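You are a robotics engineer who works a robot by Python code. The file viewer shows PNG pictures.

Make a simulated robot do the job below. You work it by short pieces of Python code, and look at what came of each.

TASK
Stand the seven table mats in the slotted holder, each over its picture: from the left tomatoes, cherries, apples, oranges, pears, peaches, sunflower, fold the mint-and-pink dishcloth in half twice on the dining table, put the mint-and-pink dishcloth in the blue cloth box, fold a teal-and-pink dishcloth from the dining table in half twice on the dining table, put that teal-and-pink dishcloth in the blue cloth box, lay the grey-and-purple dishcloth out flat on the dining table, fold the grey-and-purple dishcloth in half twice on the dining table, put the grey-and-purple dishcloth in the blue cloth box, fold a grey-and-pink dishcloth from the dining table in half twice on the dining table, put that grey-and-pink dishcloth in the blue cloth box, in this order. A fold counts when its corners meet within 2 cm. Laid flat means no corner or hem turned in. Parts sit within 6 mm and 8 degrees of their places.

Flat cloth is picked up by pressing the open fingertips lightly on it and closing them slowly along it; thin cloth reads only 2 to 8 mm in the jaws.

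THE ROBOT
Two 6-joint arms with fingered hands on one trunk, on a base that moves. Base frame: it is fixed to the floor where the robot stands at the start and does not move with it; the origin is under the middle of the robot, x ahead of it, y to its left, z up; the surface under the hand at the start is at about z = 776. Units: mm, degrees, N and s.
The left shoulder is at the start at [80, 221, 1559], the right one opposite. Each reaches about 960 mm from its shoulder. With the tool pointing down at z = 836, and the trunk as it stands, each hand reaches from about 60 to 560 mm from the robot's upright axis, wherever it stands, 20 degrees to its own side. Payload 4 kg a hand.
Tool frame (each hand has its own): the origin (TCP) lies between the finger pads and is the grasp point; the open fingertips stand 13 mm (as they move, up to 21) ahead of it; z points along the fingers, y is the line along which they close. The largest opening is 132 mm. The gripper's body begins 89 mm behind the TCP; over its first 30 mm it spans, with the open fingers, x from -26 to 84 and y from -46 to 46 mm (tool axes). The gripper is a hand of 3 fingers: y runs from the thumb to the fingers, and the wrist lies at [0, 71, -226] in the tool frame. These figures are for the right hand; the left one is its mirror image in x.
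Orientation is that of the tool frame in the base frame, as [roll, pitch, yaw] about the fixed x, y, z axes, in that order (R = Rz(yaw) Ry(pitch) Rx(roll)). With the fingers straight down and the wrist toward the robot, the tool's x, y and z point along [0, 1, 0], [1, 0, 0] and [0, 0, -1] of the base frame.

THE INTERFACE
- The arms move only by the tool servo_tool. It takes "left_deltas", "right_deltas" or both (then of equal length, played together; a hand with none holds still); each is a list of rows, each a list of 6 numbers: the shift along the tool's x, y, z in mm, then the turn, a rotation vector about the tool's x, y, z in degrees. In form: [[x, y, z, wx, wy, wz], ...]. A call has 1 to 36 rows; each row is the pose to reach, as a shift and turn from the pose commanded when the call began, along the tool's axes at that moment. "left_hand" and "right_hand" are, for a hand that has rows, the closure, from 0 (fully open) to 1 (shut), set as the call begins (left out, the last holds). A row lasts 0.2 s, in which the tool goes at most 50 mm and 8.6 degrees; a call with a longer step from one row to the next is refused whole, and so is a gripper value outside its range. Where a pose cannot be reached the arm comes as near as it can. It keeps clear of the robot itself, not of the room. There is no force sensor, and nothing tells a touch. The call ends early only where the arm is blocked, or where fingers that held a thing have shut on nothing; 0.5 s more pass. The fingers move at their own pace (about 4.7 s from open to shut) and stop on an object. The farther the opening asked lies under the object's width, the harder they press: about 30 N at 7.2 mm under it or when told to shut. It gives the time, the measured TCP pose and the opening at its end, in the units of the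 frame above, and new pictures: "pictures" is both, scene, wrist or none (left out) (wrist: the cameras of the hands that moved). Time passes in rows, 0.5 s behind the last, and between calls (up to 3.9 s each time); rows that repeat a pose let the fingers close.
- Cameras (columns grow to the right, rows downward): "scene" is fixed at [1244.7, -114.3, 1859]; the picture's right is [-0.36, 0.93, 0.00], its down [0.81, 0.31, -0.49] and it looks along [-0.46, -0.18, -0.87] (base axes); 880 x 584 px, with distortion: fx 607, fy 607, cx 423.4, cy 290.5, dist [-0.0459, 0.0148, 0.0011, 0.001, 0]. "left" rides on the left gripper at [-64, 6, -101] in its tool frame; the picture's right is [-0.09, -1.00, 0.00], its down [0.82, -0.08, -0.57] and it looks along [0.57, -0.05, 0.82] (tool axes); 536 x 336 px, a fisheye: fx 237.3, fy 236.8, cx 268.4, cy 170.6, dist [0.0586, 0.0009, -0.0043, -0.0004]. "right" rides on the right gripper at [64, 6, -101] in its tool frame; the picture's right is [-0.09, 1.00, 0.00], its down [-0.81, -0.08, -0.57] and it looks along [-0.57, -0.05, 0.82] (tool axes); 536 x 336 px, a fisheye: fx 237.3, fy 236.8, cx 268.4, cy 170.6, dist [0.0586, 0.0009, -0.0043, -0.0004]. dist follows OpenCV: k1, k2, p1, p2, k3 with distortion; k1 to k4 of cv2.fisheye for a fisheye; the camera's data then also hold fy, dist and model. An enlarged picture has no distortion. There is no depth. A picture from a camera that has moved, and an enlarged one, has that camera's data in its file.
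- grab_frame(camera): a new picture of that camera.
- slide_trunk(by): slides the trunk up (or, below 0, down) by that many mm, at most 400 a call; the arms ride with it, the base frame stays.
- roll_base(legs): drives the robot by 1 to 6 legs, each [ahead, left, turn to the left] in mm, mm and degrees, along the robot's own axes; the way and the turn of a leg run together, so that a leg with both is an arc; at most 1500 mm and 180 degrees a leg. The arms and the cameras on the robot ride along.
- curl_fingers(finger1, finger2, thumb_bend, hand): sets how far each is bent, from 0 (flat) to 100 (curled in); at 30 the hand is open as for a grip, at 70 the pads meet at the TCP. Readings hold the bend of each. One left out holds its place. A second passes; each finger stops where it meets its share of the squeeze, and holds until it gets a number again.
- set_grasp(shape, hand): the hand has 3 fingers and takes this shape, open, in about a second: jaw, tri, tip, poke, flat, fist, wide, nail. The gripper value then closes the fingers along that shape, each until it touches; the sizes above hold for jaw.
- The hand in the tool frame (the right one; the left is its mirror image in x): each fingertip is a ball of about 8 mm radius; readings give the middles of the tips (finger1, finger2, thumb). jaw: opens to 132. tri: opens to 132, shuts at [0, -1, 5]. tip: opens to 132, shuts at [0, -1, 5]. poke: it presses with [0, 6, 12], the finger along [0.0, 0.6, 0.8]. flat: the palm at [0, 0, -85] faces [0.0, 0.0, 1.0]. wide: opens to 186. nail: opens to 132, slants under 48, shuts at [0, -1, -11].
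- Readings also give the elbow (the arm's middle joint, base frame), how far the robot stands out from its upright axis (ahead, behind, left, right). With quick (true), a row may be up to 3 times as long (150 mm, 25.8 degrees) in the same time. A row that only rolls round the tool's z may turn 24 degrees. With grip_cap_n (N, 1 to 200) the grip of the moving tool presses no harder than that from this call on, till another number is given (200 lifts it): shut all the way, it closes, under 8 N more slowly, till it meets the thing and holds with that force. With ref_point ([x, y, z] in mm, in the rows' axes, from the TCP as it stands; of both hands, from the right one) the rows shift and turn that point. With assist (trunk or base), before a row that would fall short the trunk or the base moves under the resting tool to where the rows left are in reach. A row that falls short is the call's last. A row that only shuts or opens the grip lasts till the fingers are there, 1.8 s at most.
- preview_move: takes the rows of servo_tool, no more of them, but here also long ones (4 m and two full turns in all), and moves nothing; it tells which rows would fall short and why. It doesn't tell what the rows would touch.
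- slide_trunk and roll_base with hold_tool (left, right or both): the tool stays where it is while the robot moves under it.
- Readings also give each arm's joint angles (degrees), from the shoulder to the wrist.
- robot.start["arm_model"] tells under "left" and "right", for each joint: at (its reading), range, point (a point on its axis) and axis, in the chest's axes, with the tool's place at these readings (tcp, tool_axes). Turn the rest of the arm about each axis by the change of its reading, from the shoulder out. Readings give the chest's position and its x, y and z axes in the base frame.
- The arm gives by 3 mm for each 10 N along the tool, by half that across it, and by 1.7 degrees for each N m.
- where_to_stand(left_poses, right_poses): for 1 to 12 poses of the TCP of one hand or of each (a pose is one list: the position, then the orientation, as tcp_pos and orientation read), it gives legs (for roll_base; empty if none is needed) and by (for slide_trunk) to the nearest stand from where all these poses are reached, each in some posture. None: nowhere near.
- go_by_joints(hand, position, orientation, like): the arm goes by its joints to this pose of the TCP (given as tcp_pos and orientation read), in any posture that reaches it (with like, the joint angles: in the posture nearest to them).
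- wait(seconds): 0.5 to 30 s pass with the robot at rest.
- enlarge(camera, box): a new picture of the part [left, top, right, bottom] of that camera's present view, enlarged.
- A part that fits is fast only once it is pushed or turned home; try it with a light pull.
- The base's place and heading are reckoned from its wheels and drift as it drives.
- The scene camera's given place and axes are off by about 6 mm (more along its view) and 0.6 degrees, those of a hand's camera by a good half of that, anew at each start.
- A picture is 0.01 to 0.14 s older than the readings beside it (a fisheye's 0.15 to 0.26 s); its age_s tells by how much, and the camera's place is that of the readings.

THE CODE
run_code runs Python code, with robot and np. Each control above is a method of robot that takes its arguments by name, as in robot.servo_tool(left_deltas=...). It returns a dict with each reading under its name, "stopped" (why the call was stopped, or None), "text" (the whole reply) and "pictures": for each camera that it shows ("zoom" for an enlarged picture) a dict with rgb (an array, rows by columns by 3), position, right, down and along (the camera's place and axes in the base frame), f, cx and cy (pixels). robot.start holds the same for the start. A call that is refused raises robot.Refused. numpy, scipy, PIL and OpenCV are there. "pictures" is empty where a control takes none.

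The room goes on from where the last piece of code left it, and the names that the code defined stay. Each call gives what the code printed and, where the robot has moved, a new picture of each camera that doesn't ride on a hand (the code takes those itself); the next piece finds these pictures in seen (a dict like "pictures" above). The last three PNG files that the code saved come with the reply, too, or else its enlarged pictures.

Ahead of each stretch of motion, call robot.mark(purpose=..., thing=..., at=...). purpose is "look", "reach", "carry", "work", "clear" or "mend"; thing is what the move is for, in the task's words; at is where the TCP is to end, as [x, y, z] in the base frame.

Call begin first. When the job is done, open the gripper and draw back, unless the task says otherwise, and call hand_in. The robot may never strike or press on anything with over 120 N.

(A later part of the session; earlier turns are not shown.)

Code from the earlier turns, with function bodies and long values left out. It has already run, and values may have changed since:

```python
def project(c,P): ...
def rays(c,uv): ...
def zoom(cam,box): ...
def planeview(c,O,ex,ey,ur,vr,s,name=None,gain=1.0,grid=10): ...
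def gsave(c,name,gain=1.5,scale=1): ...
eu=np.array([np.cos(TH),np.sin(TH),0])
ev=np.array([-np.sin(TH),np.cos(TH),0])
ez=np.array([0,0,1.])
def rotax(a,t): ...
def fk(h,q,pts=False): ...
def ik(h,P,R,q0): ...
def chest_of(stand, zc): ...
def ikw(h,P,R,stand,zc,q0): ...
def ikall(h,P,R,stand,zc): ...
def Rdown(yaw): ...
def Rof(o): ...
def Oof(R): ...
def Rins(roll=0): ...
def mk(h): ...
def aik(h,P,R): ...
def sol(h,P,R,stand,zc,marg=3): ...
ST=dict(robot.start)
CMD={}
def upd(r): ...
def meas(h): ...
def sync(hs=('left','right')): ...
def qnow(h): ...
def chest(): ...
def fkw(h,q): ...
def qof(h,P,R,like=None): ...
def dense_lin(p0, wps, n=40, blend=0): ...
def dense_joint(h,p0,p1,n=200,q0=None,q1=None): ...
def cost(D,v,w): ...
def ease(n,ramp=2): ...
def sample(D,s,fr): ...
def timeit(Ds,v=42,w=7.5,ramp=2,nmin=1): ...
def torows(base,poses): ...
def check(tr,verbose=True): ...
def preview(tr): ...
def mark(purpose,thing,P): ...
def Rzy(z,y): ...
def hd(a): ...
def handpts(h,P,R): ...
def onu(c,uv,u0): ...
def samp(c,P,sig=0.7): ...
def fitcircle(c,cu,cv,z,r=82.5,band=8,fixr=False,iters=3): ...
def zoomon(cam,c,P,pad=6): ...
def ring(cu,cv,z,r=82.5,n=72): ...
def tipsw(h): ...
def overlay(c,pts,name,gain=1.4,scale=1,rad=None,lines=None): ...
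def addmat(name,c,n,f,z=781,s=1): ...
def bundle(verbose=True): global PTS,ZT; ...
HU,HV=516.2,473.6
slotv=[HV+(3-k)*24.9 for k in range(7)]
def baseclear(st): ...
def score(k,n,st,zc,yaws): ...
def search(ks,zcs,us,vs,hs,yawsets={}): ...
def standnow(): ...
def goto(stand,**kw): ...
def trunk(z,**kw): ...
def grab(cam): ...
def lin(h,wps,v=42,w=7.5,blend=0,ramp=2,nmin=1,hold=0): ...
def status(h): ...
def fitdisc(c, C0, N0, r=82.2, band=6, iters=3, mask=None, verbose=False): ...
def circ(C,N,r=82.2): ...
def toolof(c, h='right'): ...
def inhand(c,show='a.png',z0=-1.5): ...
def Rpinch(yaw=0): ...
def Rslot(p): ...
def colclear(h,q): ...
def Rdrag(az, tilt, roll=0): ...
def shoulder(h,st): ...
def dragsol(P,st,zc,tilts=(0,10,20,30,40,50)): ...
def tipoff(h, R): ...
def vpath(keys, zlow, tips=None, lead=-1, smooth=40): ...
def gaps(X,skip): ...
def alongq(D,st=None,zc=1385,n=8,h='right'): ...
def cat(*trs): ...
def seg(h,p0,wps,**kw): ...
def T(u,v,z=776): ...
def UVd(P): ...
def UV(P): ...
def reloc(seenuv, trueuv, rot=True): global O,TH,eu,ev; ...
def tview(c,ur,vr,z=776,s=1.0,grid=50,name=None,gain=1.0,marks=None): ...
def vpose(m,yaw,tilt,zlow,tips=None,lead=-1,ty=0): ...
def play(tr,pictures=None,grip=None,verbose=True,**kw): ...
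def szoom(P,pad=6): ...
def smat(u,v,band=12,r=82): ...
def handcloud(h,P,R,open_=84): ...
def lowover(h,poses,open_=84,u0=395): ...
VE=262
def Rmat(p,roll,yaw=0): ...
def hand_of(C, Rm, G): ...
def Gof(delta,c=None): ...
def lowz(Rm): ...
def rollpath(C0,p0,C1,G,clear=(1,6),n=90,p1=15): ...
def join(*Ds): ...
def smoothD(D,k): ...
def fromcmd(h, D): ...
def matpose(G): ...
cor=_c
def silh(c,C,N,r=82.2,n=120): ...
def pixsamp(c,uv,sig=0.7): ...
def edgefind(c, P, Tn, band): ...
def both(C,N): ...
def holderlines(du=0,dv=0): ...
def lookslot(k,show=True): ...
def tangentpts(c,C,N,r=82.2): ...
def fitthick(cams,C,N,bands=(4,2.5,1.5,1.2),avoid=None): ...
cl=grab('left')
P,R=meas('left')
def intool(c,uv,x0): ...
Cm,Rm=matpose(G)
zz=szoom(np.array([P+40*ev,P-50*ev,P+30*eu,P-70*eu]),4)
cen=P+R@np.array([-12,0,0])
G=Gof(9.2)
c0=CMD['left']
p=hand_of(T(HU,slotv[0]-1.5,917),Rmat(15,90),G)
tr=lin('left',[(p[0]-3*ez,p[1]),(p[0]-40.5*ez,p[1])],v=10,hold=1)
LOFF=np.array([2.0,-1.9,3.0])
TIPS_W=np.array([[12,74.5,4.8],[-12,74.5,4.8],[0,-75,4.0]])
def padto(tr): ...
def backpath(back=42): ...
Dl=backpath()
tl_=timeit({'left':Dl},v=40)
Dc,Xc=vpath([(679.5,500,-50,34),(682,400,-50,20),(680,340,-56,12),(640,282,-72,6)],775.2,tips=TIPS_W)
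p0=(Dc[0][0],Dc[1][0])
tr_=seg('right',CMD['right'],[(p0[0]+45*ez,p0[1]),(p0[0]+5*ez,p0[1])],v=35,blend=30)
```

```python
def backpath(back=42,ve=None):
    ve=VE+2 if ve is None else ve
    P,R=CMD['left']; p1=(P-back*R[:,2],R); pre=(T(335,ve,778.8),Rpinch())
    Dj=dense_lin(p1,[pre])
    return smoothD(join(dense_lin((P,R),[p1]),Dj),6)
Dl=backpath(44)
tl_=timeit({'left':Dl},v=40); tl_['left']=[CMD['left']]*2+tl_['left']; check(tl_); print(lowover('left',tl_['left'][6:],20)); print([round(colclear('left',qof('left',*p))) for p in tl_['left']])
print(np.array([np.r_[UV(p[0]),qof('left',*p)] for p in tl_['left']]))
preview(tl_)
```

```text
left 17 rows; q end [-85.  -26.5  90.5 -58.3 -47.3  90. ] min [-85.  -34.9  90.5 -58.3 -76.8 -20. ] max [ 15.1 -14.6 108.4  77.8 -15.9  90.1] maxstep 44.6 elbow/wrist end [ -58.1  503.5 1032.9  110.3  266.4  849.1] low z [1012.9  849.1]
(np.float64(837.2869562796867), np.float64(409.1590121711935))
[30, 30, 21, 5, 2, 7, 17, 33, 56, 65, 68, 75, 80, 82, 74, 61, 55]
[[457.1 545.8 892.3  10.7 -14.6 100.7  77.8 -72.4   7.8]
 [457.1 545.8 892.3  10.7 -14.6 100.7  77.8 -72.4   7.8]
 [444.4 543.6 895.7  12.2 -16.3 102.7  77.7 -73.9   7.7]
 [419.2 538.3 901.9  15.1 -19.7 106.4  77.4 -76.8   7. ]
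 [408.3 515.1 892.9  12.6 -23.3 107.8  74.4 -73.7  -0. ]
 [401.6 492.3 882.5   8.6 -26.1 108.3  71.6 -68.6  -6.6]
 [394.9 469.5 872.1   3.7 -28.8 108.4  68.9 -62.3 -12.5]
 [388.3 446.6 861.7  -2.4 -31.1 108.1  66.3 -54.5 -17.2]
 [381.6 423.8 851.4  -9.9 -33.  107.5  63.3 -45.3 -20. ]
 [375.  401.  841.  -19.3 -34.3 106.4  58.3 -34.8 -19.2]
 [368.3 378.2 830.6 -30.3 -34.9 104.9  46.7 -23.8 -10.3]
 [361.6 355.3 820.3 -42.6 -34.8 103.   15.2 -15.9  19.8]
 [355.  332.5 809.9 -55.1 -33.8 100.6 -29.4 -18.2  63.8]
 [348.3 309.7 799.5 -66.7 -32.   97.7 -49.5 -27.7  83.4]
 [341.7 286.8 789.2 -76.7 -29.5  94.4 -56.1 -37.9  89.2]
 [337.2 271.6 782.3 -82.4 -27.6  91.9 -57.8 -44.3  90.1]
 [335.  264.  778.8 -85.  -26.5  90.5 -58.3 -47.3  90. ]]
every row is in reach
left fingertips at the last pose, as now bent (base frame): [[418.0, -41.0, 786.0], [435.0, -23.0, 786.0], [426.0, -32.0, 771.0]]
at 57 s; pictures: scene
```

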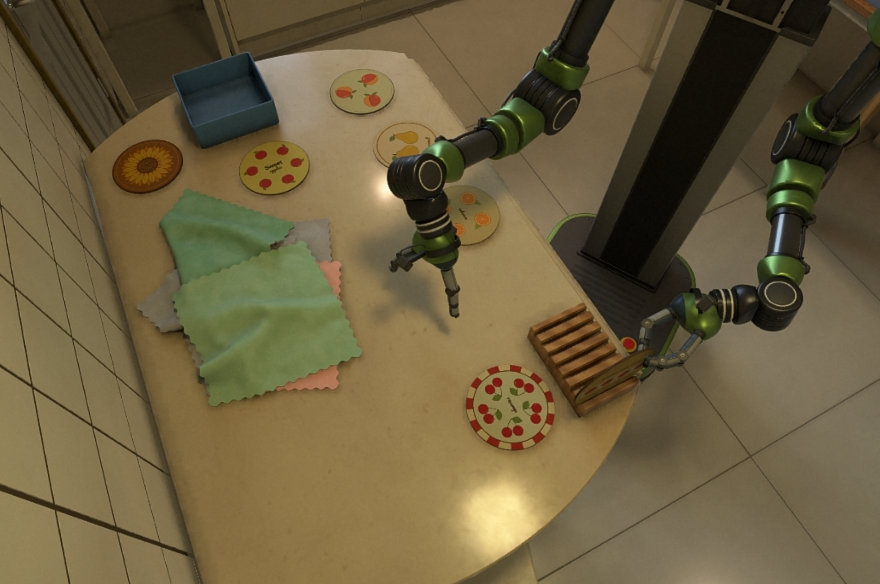

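```python
def backpath(back=48,ve=None,mix=0.6):
    ve=VE+2 if ve is None else ve
    P,R=CMD['left']; p1=(P-back*R[:,2],R); pre=(T(335,ve,778.8),Rpinch())
    Dj=dense_joint('left',p1,pre,q0=qof('left',*p1),q1=sol('left',*pre,standnow(),ST['chest position'][2],0),n=160)
    Pl=np.linspace(p1[0],pre[0],160); Pm=mix*Pl+(1-mix)*Dj[0]
    U=UV(Pm); Pm=Pm-np.maximum(U[:,0]-UV(Pl)[:,0],0)[:,None]*eu
    return smoothD(join(dense_lin((P,R),[p1]),(Pm,Dj[1])),5)
Dl=backpath()
tl_=timeit({'left':Dl},v=40); tl_['left']=[CMD['left']]*2+tl_['left']; ok=check(tl_); lo=lowover('left',tl_['left'][6:],20); print(lo)
tr=padto({'left':tl_['left'],'right':[CMD['right']]*4+tr_['right']})
print(np.array([np.r_[UV(p[0]),qof('left',*p)] for p in tl_['left']])[::2])
if ok and (lo[0] is None or lo[0]>795):
    mark('clear','tomatoes table mat',tl_['left'][-1][0])
    play(tr,grip={'left':0.865,'right':0.29}); status('right')
```

```text
left 24 rows; q end [-85.  -26.5  90.5 -58.3 -47.3  90. ] min [-85.  -26.5  90.5 -58.3 -81.7   7.4] max [ 15.2 -14.6 115.4  77.8 -47.3  90. ] maxstep 7.7 elbow/wrist end [ -58.1  503.5 1032.9  110.3  266.4  849.1] low z [1012.9  849.1]
(np.float64(819.5822193103157), np.float64(418.26699727468906))
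[[457.1 545.8 892.3  10.7 -14.6 100.7  77.8 -72.4   7.8]
 [444.7 543.7 895.6  12.1 -16.2 102.6  77.7 -73.8   7.7]
 [408.1 522.2 889.4  14.  -21.  109.4  71.4 -79.3  12.4]
 [400.8 489.1 857.6   6.3 -21.3 112.6  57.8 -81.   23.1]
 [388.  459.4 828.6  -4.  -21.5 114.7  43.5 -81.7  32.6]
 [372.7 434.1 804.6 -16.7 -22.  115.4  28.5 -80.8  41.3]
 [360.  412.1 787.4 -31.  -22.8 114.3  13.1 -78.2  49.8]
 [352.4 390.3 777.8 -45.5 -23.8 111.4  -2.  -74.   58.1]
 [349.4 365.1 774.4 -58.9 -24.7 107.  -16.4 -68.6  66.3]
 [347.5 335.  774.7 -70.3 -25.5 101.9 -30.2 -62.4  74.3]
 [342.3 300.6 776.7 -79.4 -26.3  96.3 -43.8 -55.6  82.2]
 [336.2 270.2 778.5 -84.4 -26.5  91.5 -55.7 -48.8  88.8]]
left at [335.5 264.  778.4] err [ 0.5 -0.  -0.4] ang [-0.   0.  -0.2] w 18.7 t 62.9
right at [721.4 529.5 795.7] err [ 0.1 -0.1 -0. ] ang [ 0.1 -0.2  0.1] w 132.0 t 62.9
right tips [[12.0, 74.7, 4.2], [-11.7, 74.7, 5.2], [-0.1, -75.3, 3.7]] low z [793.9 779.9 780.5] bend [30.0, 29.0, 26.0]
at 63 s; pictures: scene
```

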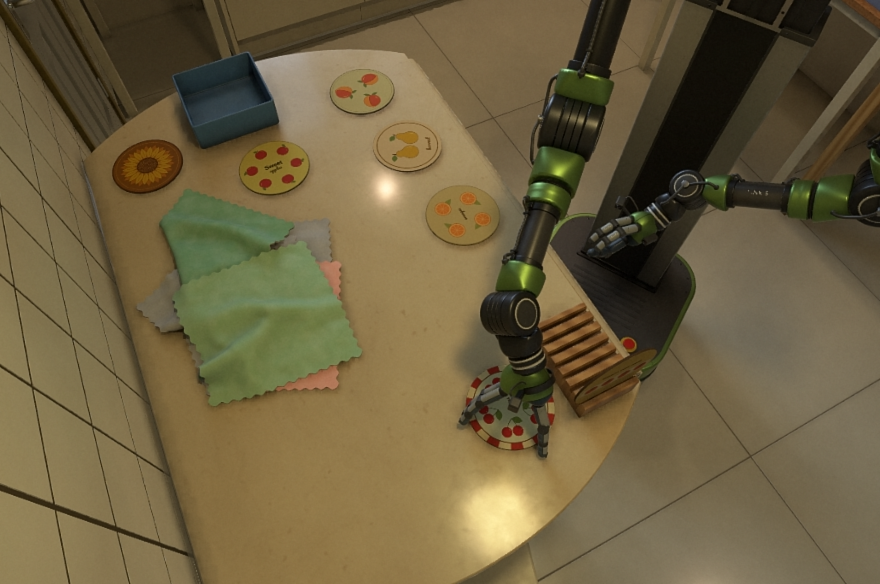

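```python
c=grab('right'); f=fitcircle(c,679,490,780.5,r=82,band=5,iters=3); print(np.array(f))
tp=UV(tipsw('right')); print(np.hypot(tp[:,0]-679,tp[:,1]-489.7)-82.2)
overlay(c,tipsw('right'),'a.png',scale=2,rad=8,lines=[ring(679,489.7,780.5)],gain=1.3)
z=szoom(circ(T(HU,slotv[0],868),ev,100)); overlay(z,[],'b.png',lines=both(T(HU,slotv[0],869),ev))
```

```text
[679.8 489.   82.4   0.6]
[16.7  4.6 17.8]
at 63 s; pictures: a.png, b.png
```

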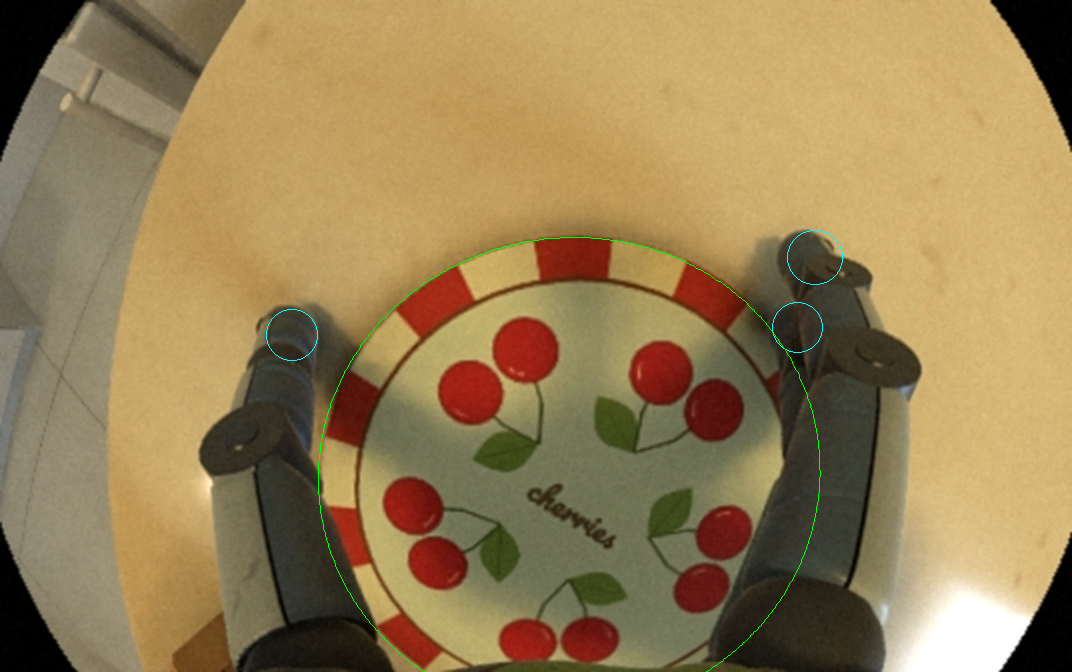

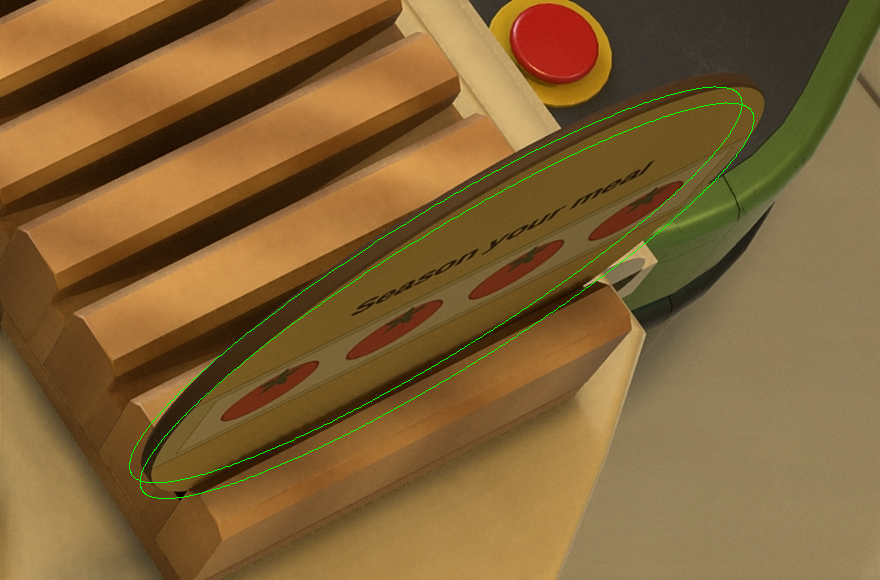

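```python
cl=grab('left'); zl_=cor(zoomon('left',cl,np.r_[circ(T(HU,slotv[0],872),ev,95),[T(HU-60,380,776)]],3),'left')
overlay(zl_,[],'a.png',scale=2,gain=1.5,lines=both(T(HU,slotv[0],872),ev)[1:]+holderlines()+[[T(HU-60,382,776),T(HU-60,565,776)]])
for zc_ in (869,873,877,881):
    best=None
    for du in np.arange(-8,4,0.5):
        for tilt in np.arange(-3,3.1,0.5):
            N=np.cos(np.radians(tilt))*ev+np.sin(np.radians(tilt))*ez; C=T(HU+du,slotv[0]-np.sin(np.radians(tilt))*(zc_-805),zc_)
            P,Tn,d,side=silh(z,C,N); ok=P[:,2]>835; ray=P-z['position']; ray/=np.linalg.norm(ray,axis=1,keepdims=True); nn=np.cross(ray,Tn); nn/=np.linalg.norm(nn,axis=1,keepdims=True)
            a,_=pixsamp(z,project(z,P+0.5*nn)); b,_=pixsamp(z,project(z,P-0.5*nn)); s=np.linalg.norm(a-b,axis=1)[ok].mean()
            if best is None or s>best[0]: best=(round(s,3),du,tilt)
    print(zc_,best)
```

```text
869 (np.float64(0.595), np.float64(-3.5), np.float64(0.5))
873 (np.float64(0.529), np.float64(-4.0), np.float64(0.5))
877 (np.float64(0.576), np.float64(-2.5), np.float64(0.0))
881 (np.float64(0.51), np.float64(-1.0), np.float64(-0.5))
at 63 s; pictures: a.png
```

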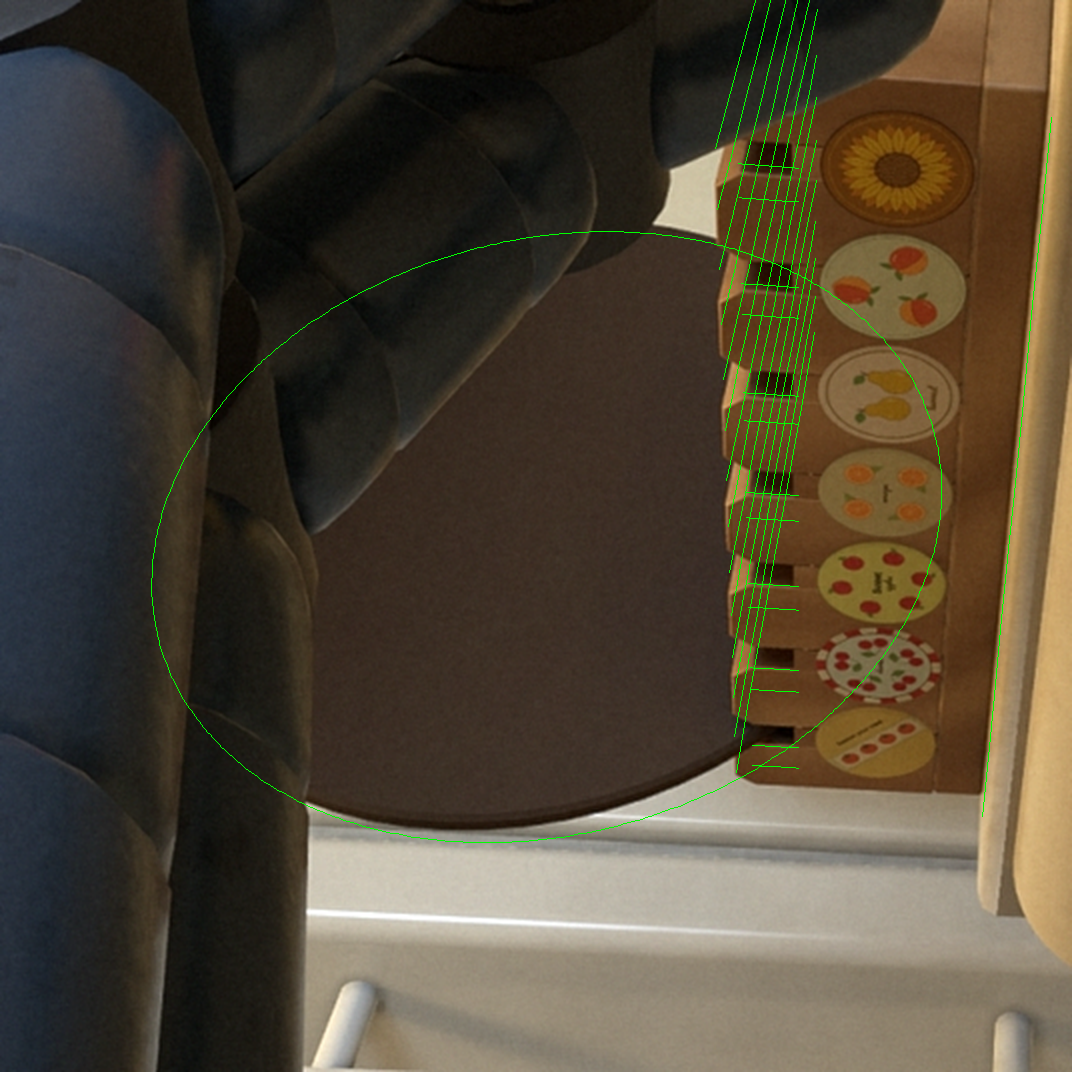

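```python
SEATZ=876
Dc,Xc=vpath([(685,495,-50,34),(680,485,-50,33),(683,400,-50,20),(681,340,-56,12),(640,282,-72,6)],775.0,tips=TIPS_W,smooth=24)
mark('carry','cherries table mat',Dc[0][-1])
t=cat({'right':[(Dc[0][0]+3*ez,Dc[1][0]),(Dc[0][0],Dc[1][0])]},timeit({'right':Dc},v=24)); check(t)
play(t); status('right'); print(smat(640,282,16))
```

```text
right 14 rows; q end [  5.4  18.2  73.4  39.2 -82.1  92.4] min [-11.7  18.2  38.6  39.2 -82.1  56.4] max [  5.4  36.2  73.4  49.  -51.4  92.4] maxstep 5.4 elbow/wrist end [ 380.3   78.  1041.4  691.6  221.9 1013.4] low z [1041.4  980.2]
right at [693.  294.8 788.9] err [ 0.4 -0.3  0.4] ang [ 0.  -0.2 -0.1] w 131.5 t 66.3
right tips [[12.0, 74.7, 4.2], [-11.6, 73.6, 4.9], [-0.1, -75.3, 3.7]] low z [778.5 775.4 775.7] bend [30.0, 30.0, 30.0]
[643.6 281.4  75.4   0.4]
at 66 s; pictures: scene, 134_zoom.png
```

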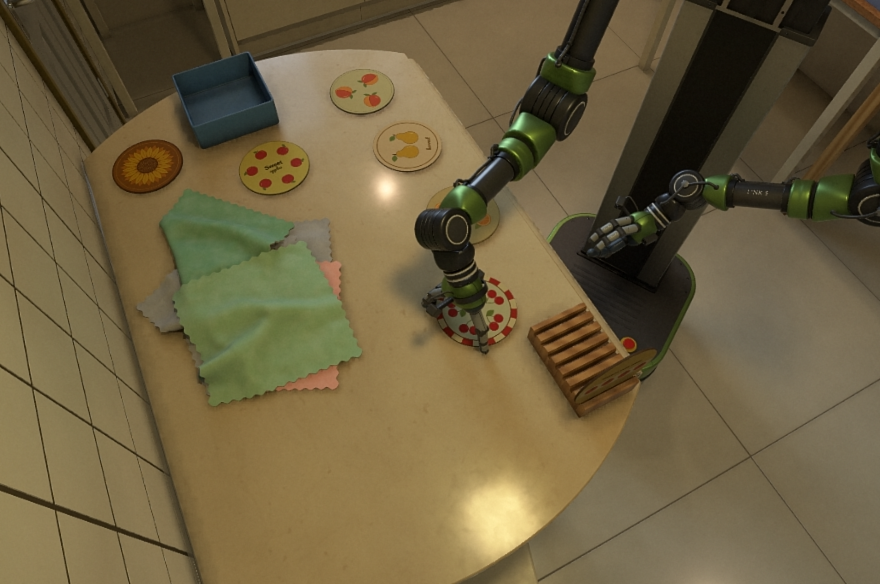

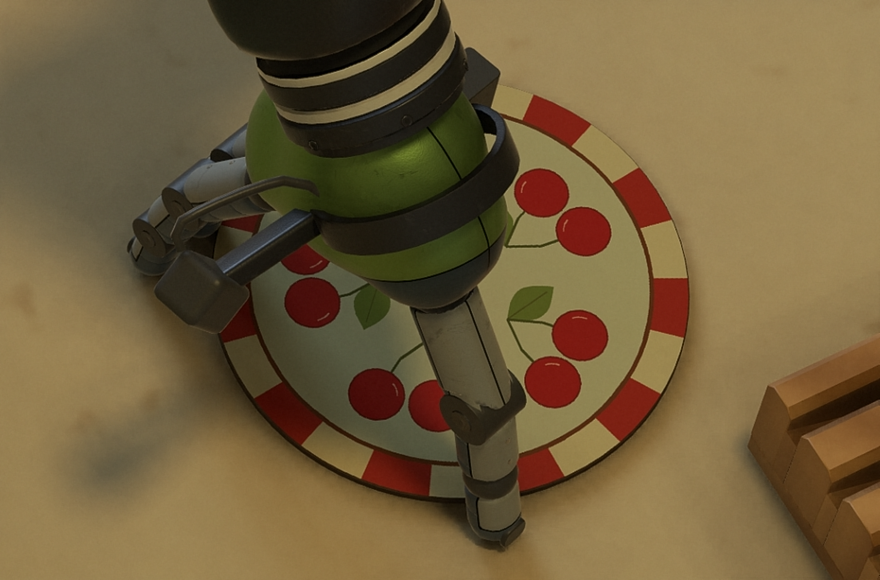

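```python
def smat2(u,v,band=8):
    # outer outline of a flat mat, radius known
    z=szoom(ring(u,v,780.5,100)); best=None
    an=np.linspace(0,2*np.pi,120,endpoint=False); d=np.cos(an)[:,None]*eu+np.sin(an)[:,None]*ev
    def sc(a,b):
        P,Tn,dd,side=silh(z,T(a,b,778.3),ez); x,_=pixsamp(z,project(z,P+0.7*dd)); y,_=pixsamp(z,project(z,P-0.7*dd)); return np.minimum(np.linalg.norm(x-y,axis=1),0.5).mean()
    for step,rg in ((1,band),(0.25,1)):
        c=[(sc(u+a,v+b),u+a,v+b) for a in np.arange(-rg,rg+.01,step) for b in np.arange(-rg,rg+.01,step)]; s,u,v=max(c)
    overlay(z,[],'m.png',lines=[ring(u,v,780.5,82.2)])
    return np.array([u,v,s*10])
print(smat2(640,282))
MU=452
Dc,Xc=vpath([(640,282,-72,6),(590,265,-82,3),(MU+1,VE,-88,0)],775.0,tips=TIPS_W)
print(gaps(Xc,['tomatoes','cherries']))
mark('carry','cherries table mat',Dc[0][-1])
t=timeit({'right':Dc},v=26,ramp=3); check(t); play(t); status('right'); m=smat2(MU,VE); print(m)
```

```text
[637.  282.5   3.6]
{'oranges': 41, 'holder': 32}
right 11 rows; q end [ -2.9  -9.3 106.2  34.8 -76.  118.8] min [ -2.9  -9.3  74.8  34.8 -82.   93.7] max [  5.4  17.2 106.2  39.1 -76.  118.8] maxstep 4.9 elbow/wrist end [ 222.2    0.9 1009.3  510.3  188.8 1013.4] low z [1008.7 1013.4]
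right at [508.2 259.7 788.6] err [ 0.5 -0.4  0.7] ang [ 0.  -0.  -0.1] w 131.3 t 69.1
right tips [[12.0, 74.7, 4.2], [-11.6, 73.6, 4.9], [-0.1, -75.3, 3.7]] low z [776.3 775.6 776. ] bend [30.0, 30.0, 30.0]
[450.5 261.8   4.1]
at 69 s; pictures: scene, m.png
```

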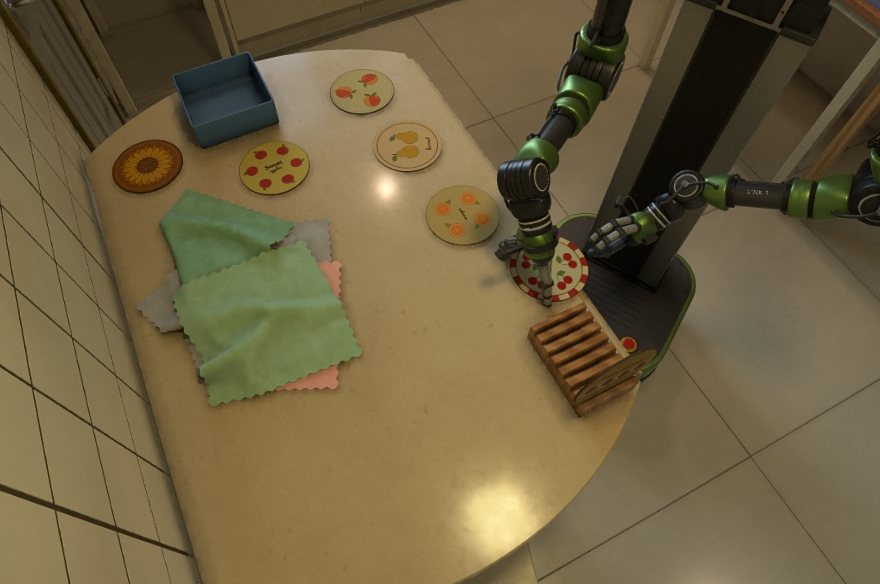

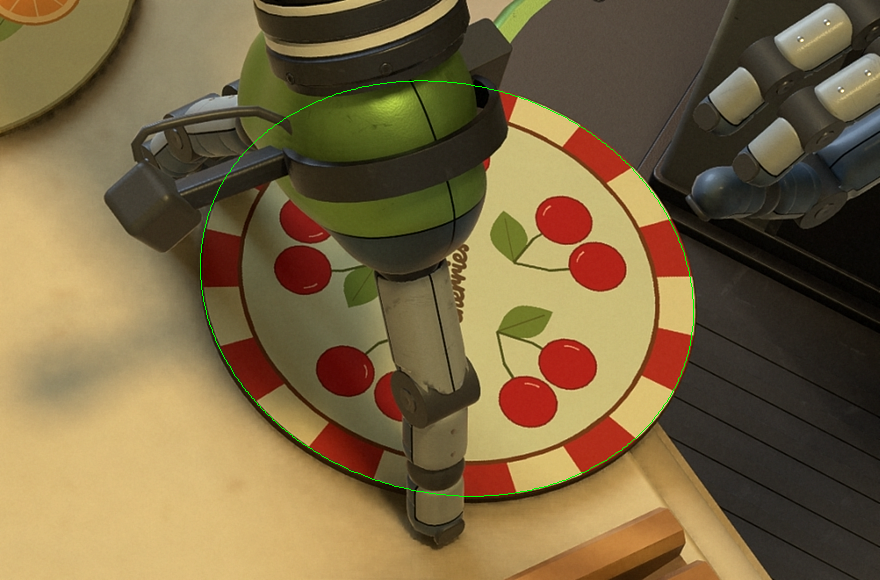

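```python
def pinch(m,thing,right_to=None,rgrip=None):
    Pp=T(m[0]-65.5,m[1],778.8); mark('reach',thing,Pp)
    tl_=seg('left',CMD['left'],[(Pp,Rpinch())],v=16,ramp=1)['left']
    cr=CMD['right']; rr=[]
    if right_to is not None:
        rr=seg('right',cr,[(cr[0]+8*cr[1][:,0]+10*ez,cr[1]),(cr[0]+25*cr[1][:,0]+50*ez,cr[1])]+right_to,v=40,blend=24)['right']
    n=len(tl_)+1
    tr=padto({'left':tl_+[tl_[-1]],'right':rr or [cr]}); check(tr,False)
    play({h:p[:n] for h,p in tr.items()},verbose=False)
    rest={h:(p[n:] if len(p)>n else [p[-1]]) for h,p in tr.items()}
    while len(rest['left'])<4: rest={h:p+[p[-1]] for h,p in rest.items()}
    play(rest,grip={'left':1.0}); status('left')
Da,Xa=vpath([(884,-265,-135,36),(760,-180,-140,10),(707,-68,-150,0),(727,55,-150,0),(695,185,-135,0),(600,256,-105,0),(MU+2,VE,-90,0)],775.0,tips=TIPS_W,smooth=24)
print(gaps(Xa,['tomatoes','cherries','apples'])); alongq(Da,standnow(),1325,n=12)
hov=vpose((800,-200),-130,22,880,TIPS_W)
print(qof('right',*hov))
pinch(m,'cherries table mat',[hov])
```

```text
{'pink2': 35, 'grey corner': 23, 'oranges': 9, 'pears': 8, 'holder': 38}
   [ 916.9 -304.   790.6] [ 56.3  40.   41.4  37.5 -43.1  77.6] 340
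   [ 857.2 -265.5  789.9] [ 56.9  31.4  60.2  32.6 -60.4  94.2] 298
   [ 798.3 -225.9  789. ] [ 57.7  25.5  71.8  33.4 -73.4 105.6] 266
   [ 759.7 -167.5  788.4] [ 54.7  18.5  82.8  32.1 -76.9 118.6] 226
   [ 734.1 -103.7  787.9] [ 49.7  12.6  91.1  30.3 -76.8 130.5] 191
   [744.7 -32.8 787.9] [ 40.8  11.4  92.7  26.  -73.1 138.8] 185
   [745.8  42.4 787.9] [ 31.8  10.8  93.5  23.3 -71.2 143.5] 180
   [735.  116.5 787.9] [ 23.3  10.6  93.8  23.1 -71.1 143.9] 177
   [701.7 179.2 787.9] [ 16.4   9.   95.8  27.  -74.6 137.2] 165
   [650.9 233.3 787.9] [  9.3   6.5  98.9  31.6 -80.1 128.7] 147
   [582.5 247.8 787.9] [  4.4  -0.7 107.5  32.8 -82.9 126.5] 102
   [508.6 258.1 787.9] [ -2.2  -8.5 115.5  33.2 -83.6 125.7] 61
[ 56.6  27.2  74.9  33.8 -74.3  94.8]
left at [385.7 261.9 778.3] err [ 0.7  0.2 -0.5] ang [-0.   0.  -0.2] w 2.4 t 74.8
right at [ 838.1 -236.9  894.1] err [ 0.3 -0.2 -0.7] ang [ 0.3 -0.1 -0.1] w 131.5 t 74.8
left tips [[-12.0, 7.0, 4.2], [10.9, 6.8, 4.8], [0.0, -8.5, 3.3]] low z [777.3 777.1 760.8] bend [70.0, 70.0, 73.0]
at 75 s; pictures: scene
```

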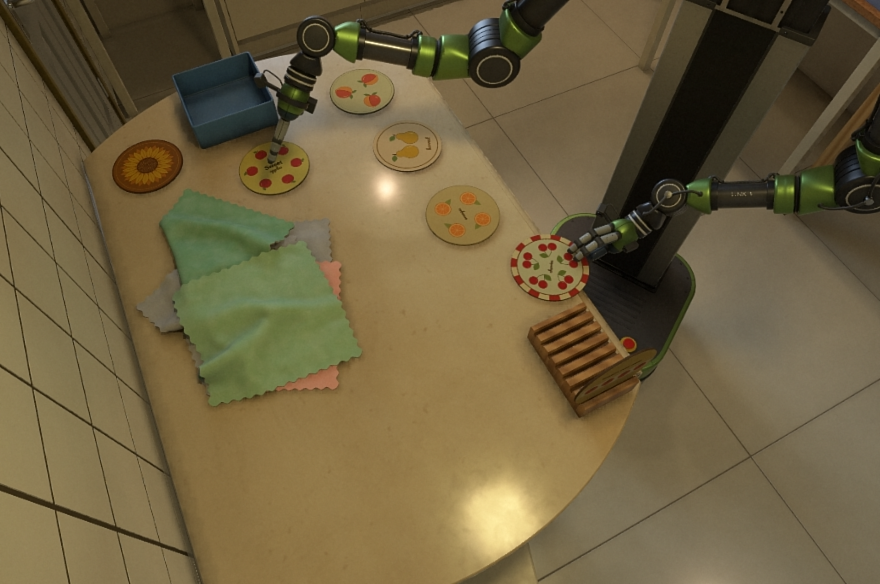

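```python
def Gof(delta,L=60.3):
    Rd=rotax([1,0,0],np.radians(delta)); return (np.array([0,0.5,3.3])+Rd@np.array([0,0,L]),Rd)
PITCH=28
def slotpt(k,z): return T(HU+LOFF[0]-19.4,slotv[k]+LOFF[1],z)
def carry(k,thing,go=True):
    global G
    c0=CMD['left']; G=Gof(9.5); p1=(c0[0]+24*ez+5*eu,c0[1]); C0=UV(p1[0]+p1[1]@G[0])
    vmid=min(C0[1]+28,slotv[6]-75)
    D1=rollpath(C0[:2],9.5,(495,vmid),G,clear=(1.5,16),p1=PITCH)
    Rm=Rmat(PITCH,90)
    wp=[hand_of(T(497,min(vmid+35,345),924),Rm,G),hand_of(slotpt(k,924)-30*ev,Rm,G),hand_of(slotpt(k,919),Rm,G)]
    if slotv[k]-30<min(vmid+35,345): wp.pop(1)
    D=smoothD(join(dense_lin(c0,[p1]),D1,dense_lin((D1[0][-1],D1[1][-1]),wp)),8)
    tr=timeit({'left':D},v=32,w=7); tr['left']+=[tr['left'][-1]]; ok=check(tr)
    # lowest rim point while over the holder
    pts=np.concatenate([UV(circ(P+R@G[0],(R@G[1])[:,1])) for P,R in zip(*D)]); over=(np.abs(pts[:,0]-HU)<66)&(np.abs(pts[:,1]-HV)<100)
    print('rim over holder',pts[over][:,2].min().round(1),'column',min(round(colclear('left',qof('left',*p))) for p in tr['left']))
    if ok and go and pts[over][:,2].min()>833:
        mark('carry',thing,hand_of(slotpt(k,889),Rm,G)[0]); play(tr)
    return tr
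def lookslot(k,show=True):
    Cm,Rm=matpose(G); P,R=meas('left')
    z=szoom(np.r_[circ(Cm,Rm[:,1],95),[T(HU-65,slotv[k],800),T(HU+65,slotv[k],800)]]); cl=grab('left')
    C_,N_,q=fitthick([cl],Cm,Rm[:,1],avoid=P,bands=(7,4,2.5,1.5,1.2)); print('pred',UV(Cm),'left fit',UV(C_),np.degrees(np.arcsin(UVd(N_))),round(q,2),'slot(left)',round(slotv[k]+LOFF[1],1))
    Cs,Ns,q=fitthick([z],C_-LOFF[0]*eu-LOFF[1]*ev-LOFF[2]*ez,N_,avoid=P); print('scene fit',UV(Cs),np.degrees(np.arcsin(UVd(Ns))),round(q,2),'slot',round(slotv[k],1))
    zl_=cor(zoomon('left',cl,np.array([T(HU-85,slotv[k]+30,805),T(HU-85,slotv[k]-30,805),T(HU+60,slotv[k]-30,825),T(HU+60,slotv[k]+30,825)]),4),'left')
    if show:
        overlay(z,[],'b.png',lines=both(Cs,Ns)+holderlines()); overlay(zl_,[],'a.png',scale=1.5,gain=1.5,lines=[np.array(L)+2.5*ez for L in holderlines(LOFF[0],LOFF[1])]+both(C_,N_))
    return C_,N_
tr=carry(1,'cherries table mat')
if np.linalg.norm(CMD['left'][0]-tr['left'][-1][0])<1: C_,N_=lookslot(1)
```

```text
left 25 rows; q end [  6.  -16.9 120.3  61.7 -78.   35.8] min [-72.7 -26.6  90.2 -53.6 -78.   35.8] max [  6.  -16.9 127.3  61.7 -32.3  76.7] maxstep 8.3 elbow/wrist end [ -39.1  350.7 1015.5  236.2  552.6 1058.7] low z [1015.5  859.2]
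rim over holder 836.8 column 25
left at [443.  520.5 948.7] err [ 0.2 -0.  -0.1] ang [-0.1 -0.2  0. ] w 2.4 t 80.1
pred [499.1 521.6 919.1] left fit [500.8 521.2 916.2] [ 0.3 89.7 -0. ] 0.87 slot(left) 521.5
scene fit [501.4 525.  921.6] [ 1.9 87.3 -1.9] 0.53 slot 523.4
at 80 s; pictures: scene, b.png, a.png
```

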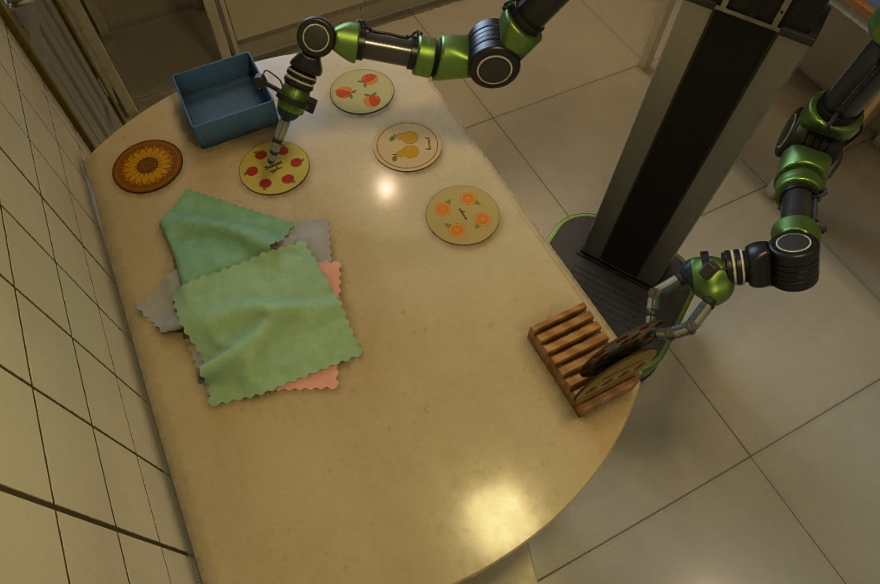

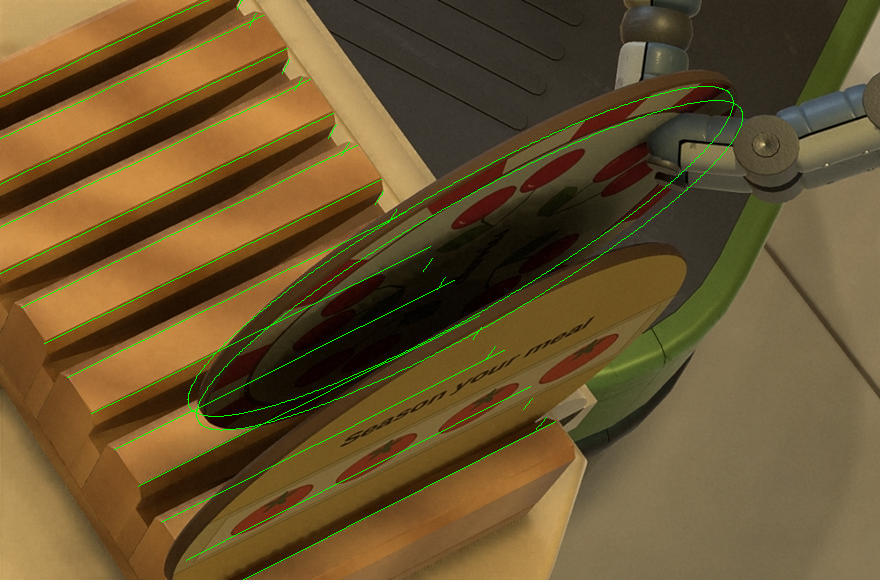

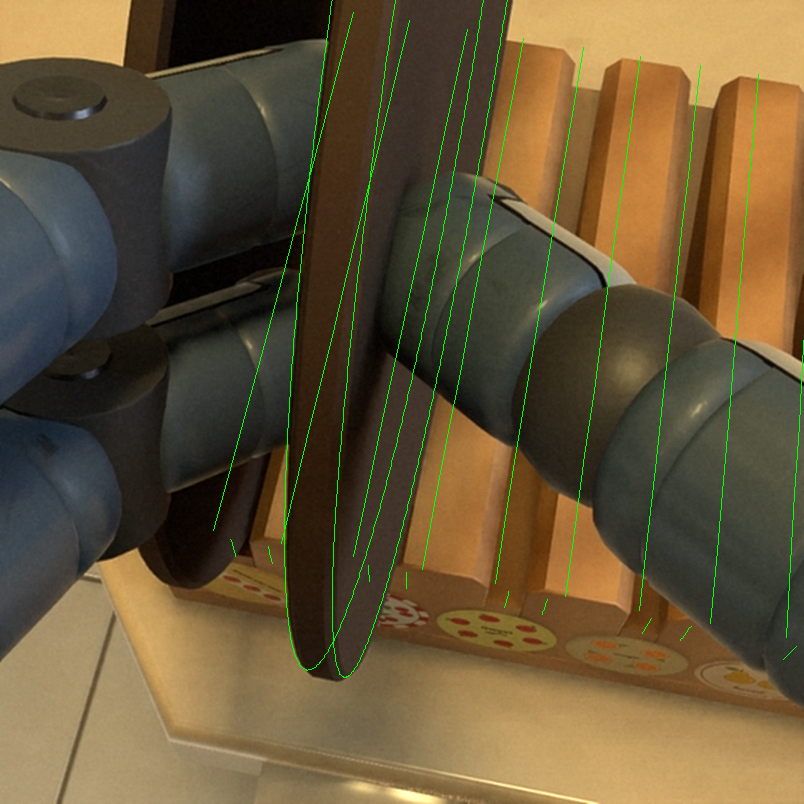

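```python
def holderfit(c,k0=2,z=828.0):
    # side offset of the ribs' top edges in a hand picture, from the ribs right of slot k0
    vs=np.array([v+s for v in slotv[k0:] for s in (-6.1,6.1)]); us=np.arange(HU-52,HU+56,4.); out=[]
    sg=np.tile([-1,1],len(vs)//2)
    ds=np.arange(-6,6.01,0.2)
    for d in ds:
        P=np.array([T(u,v+d,z-2.8) for v in slotv[k0:] for u in us])
        a,ok=pixsamp(c,project(c,P)); b,ok2=pixsamp(c,project(c,P+9*ev+2.8*ez)); e,ok3=pixsamp(c,project(c,P-9*ev+2.8*ez))
        out.append(0)
    return out
cl=grab('left'); print(cl['age_s'],UV(cl['position']))
zl_=cor(zoom('left',[250,130,420,260]),'left')
planeview(zl_,T(HU,slotv[1],828),-ev,eu,(-15,130),(-80,80),6,'a.png',gain=1.5,grid=5);
z=szoom(circ(matpose(G)[0],ev,100)); planeview(z,T(HU,slotv[1],825.3),-ev,eu,(-40,70),(-130,70),5,'b.png',gain=1.8,grid=5);
```

```text
0.212 [ 384.4  507.5 1050.8]
at 80 s; pictures: a.png, b.png
```

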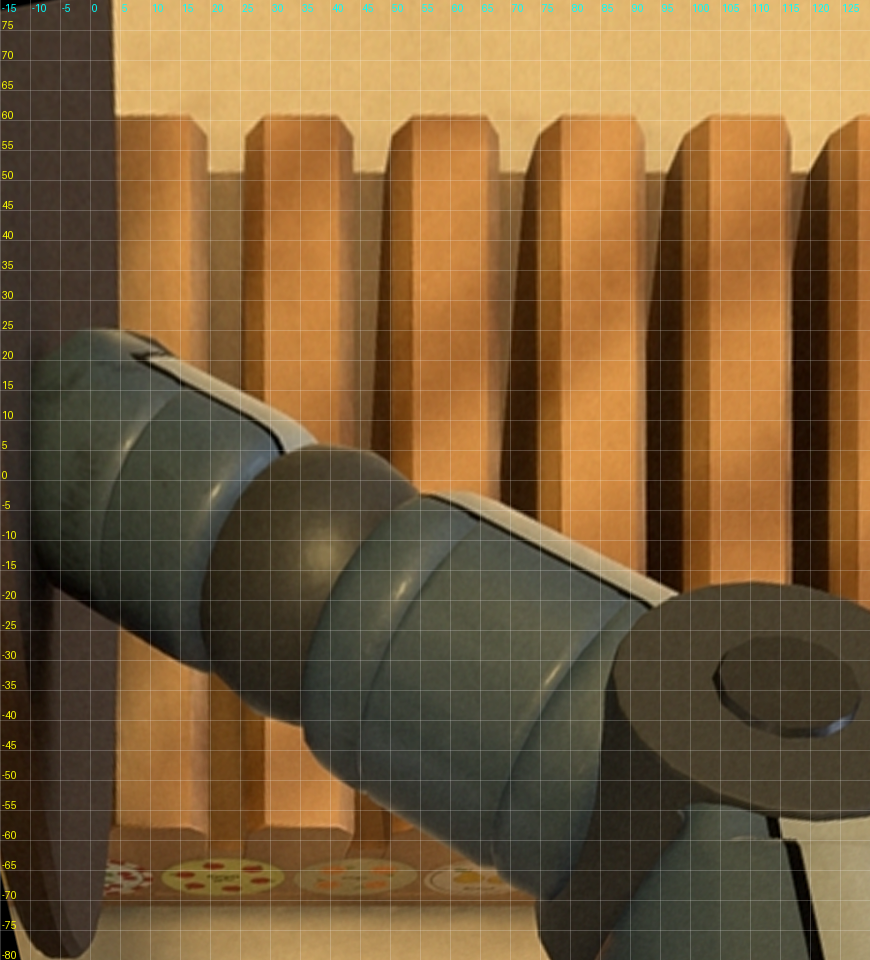

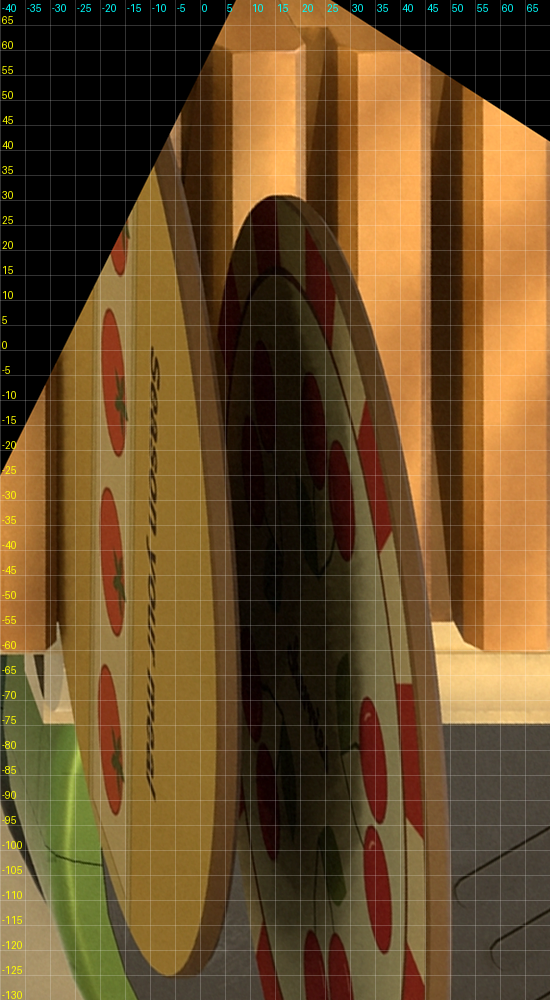

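```python
def lower(du,dv,dz,thing,yaw=0):
    c0=CMD['left']; Cm=c0[0]+c0[1]@G[0]; Rz=rotax([0,0,1],np.radians(yaw)); R=Rz@c0[1]; P=Cm-R@G[0]+du*eu+dv*ev
    tr=lin('left',[(P-2*ez,R),(P+dz*ez,R)],v=8,ramp=1,blend=4)
    mark('carry',thing,tr['left'][-1][0]); play(tr)
lower(-2.5,3.2,-27,'cherries table mat')
z=szoom(circ(matpose(G)[0],ev,100)); gsave(z,'b.png',1.5)
zl_=zoom('left',[190,110,340,270]); gsave(zl_,'a.png',1.6,1.5)
```

```text
left at [440.7 523.8 921.9] err [0.5 0.1 0.1] ang [-0.2 -0.2 -0. ] w 2.4 t 81.6
at 82 s; pictures: scene, b.png, a.png
```

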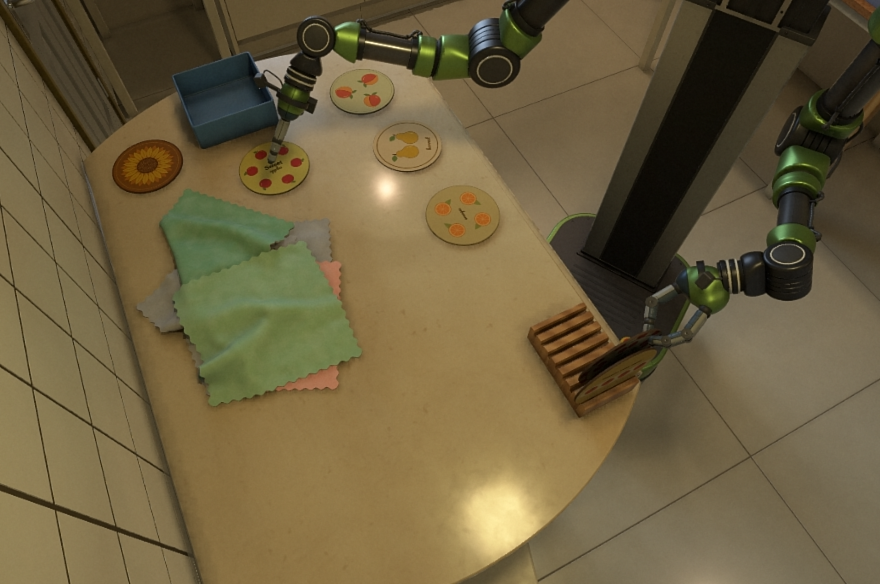

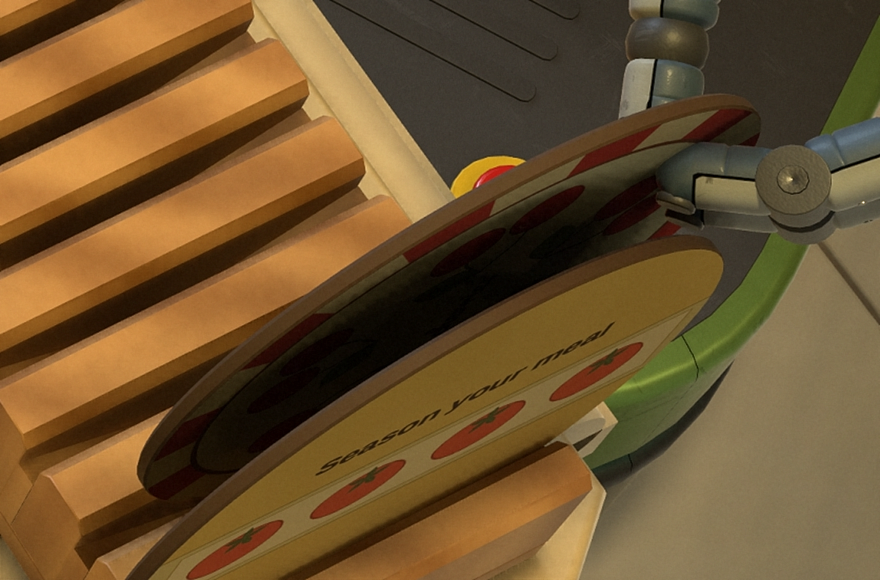

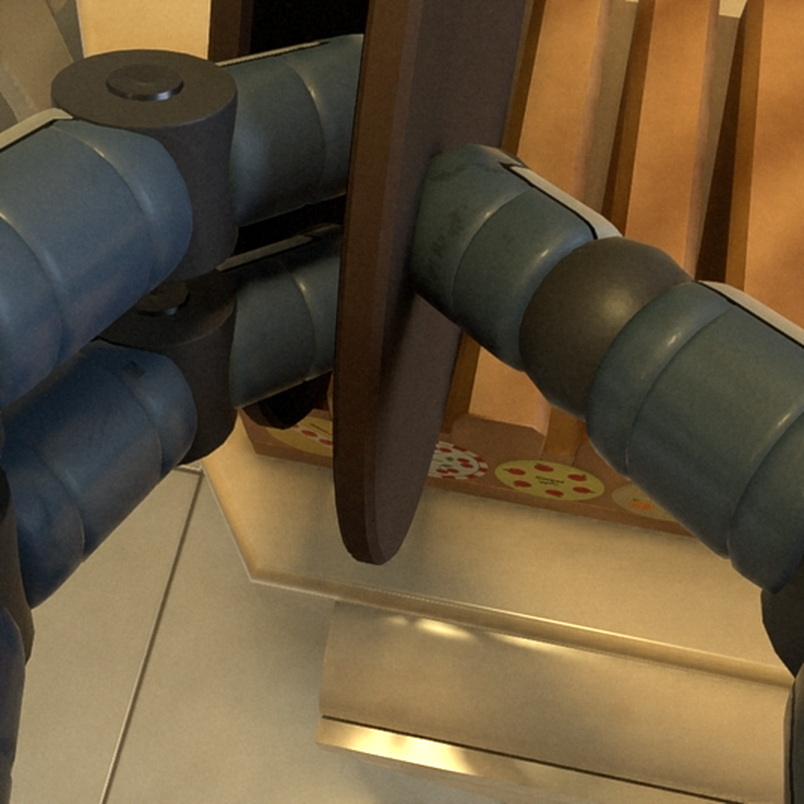

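```python
def backpath(back=40,ve=None,mix=0.6,dz=0):
    ve=VE if ve is None else ve
    P,R=CMD['left']; p0=(P-2*ev-1*R[:,2],R); p1=(P-back*R[:,2]-2*ev,R); pre=(T(335,ve,778.8+dz),Rpinch())
    Dj=dense_joint('left',p1,pre,q0=qof('left',*p1),q1=sol('left',*pre,standnow(),ST['chest position'][2],0),n=160)
    Pl=np.linspace(p1[0],pre[0],160); Pm=mix*Pl+(1-mix)*Dj[0]
    U=UV(Pm); Pm=Pm-np.maximum(U[:,0]-UV(Pl)[:,0],0)[:,None]*eu
    D=smoothD(join(dense_lin(p0,[p1]),(Pm,Dj[1])),5)
    t=timeit({'left':D},v=40); t['left']=[p0,p0]+t['left']
    pts=np.concatenate([handcloud('left',*p,20) for p in t['left'][6:]]); m_=pts[:,0]>398
    print('back path: lowest past the leaf',pts[m_][:,2].min() if m_.any() else None,'furthest',pts[:,0].max().round(),'column',min(round(colclear('left',qof('left',*p))) for p in t['left']))
    return t
t=backpath(dz=60); ok=check(t); preview(t)
if ok:
    mark('clear','cherries table mat',t['left'][-1][0]); play(t,grip={'left':0.88})
    mark('reach','apples table mat',Da[0][0]); trunk(1325); print(UV(meas('left')[0]),UV(meas('right')[0]))
```

```text
back path: lowest past the leaf 874.6631420718749 furthest 408.0 column 9
left 21 rows; q end [-85.4 -30.7 104.  -51.9 -52.9  80.4] min [-85.4 -30.7 104.  -51.9 -81.4  31.4] max [  9.5 -17.6 126.   63.  -52.9  80.4] maxstep 8.1 elbow/wrist end [ -71.1  523.8 1043.6  110.2  264.1  909.1] low z [1016.4  909.1]
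every row is in reach
left fingertips at the last pose, as now bent (base frame): [[418.0, -43.0, 846.0], [434.0, -26.0, 845.0], [424.0, -32.0, 831.0]]
left at [336.  262.  838.3] err [ 1.  -0.  -0.5] ang [-0.1 -0.   0.1] w 14.9 t 86.3
chest [157.0, 78.9, 1325.4] None t 87.8
[335.3 261.9 778.5] [ 837.9 -236.5  834.8]
at 88 s; pictures: scene
```

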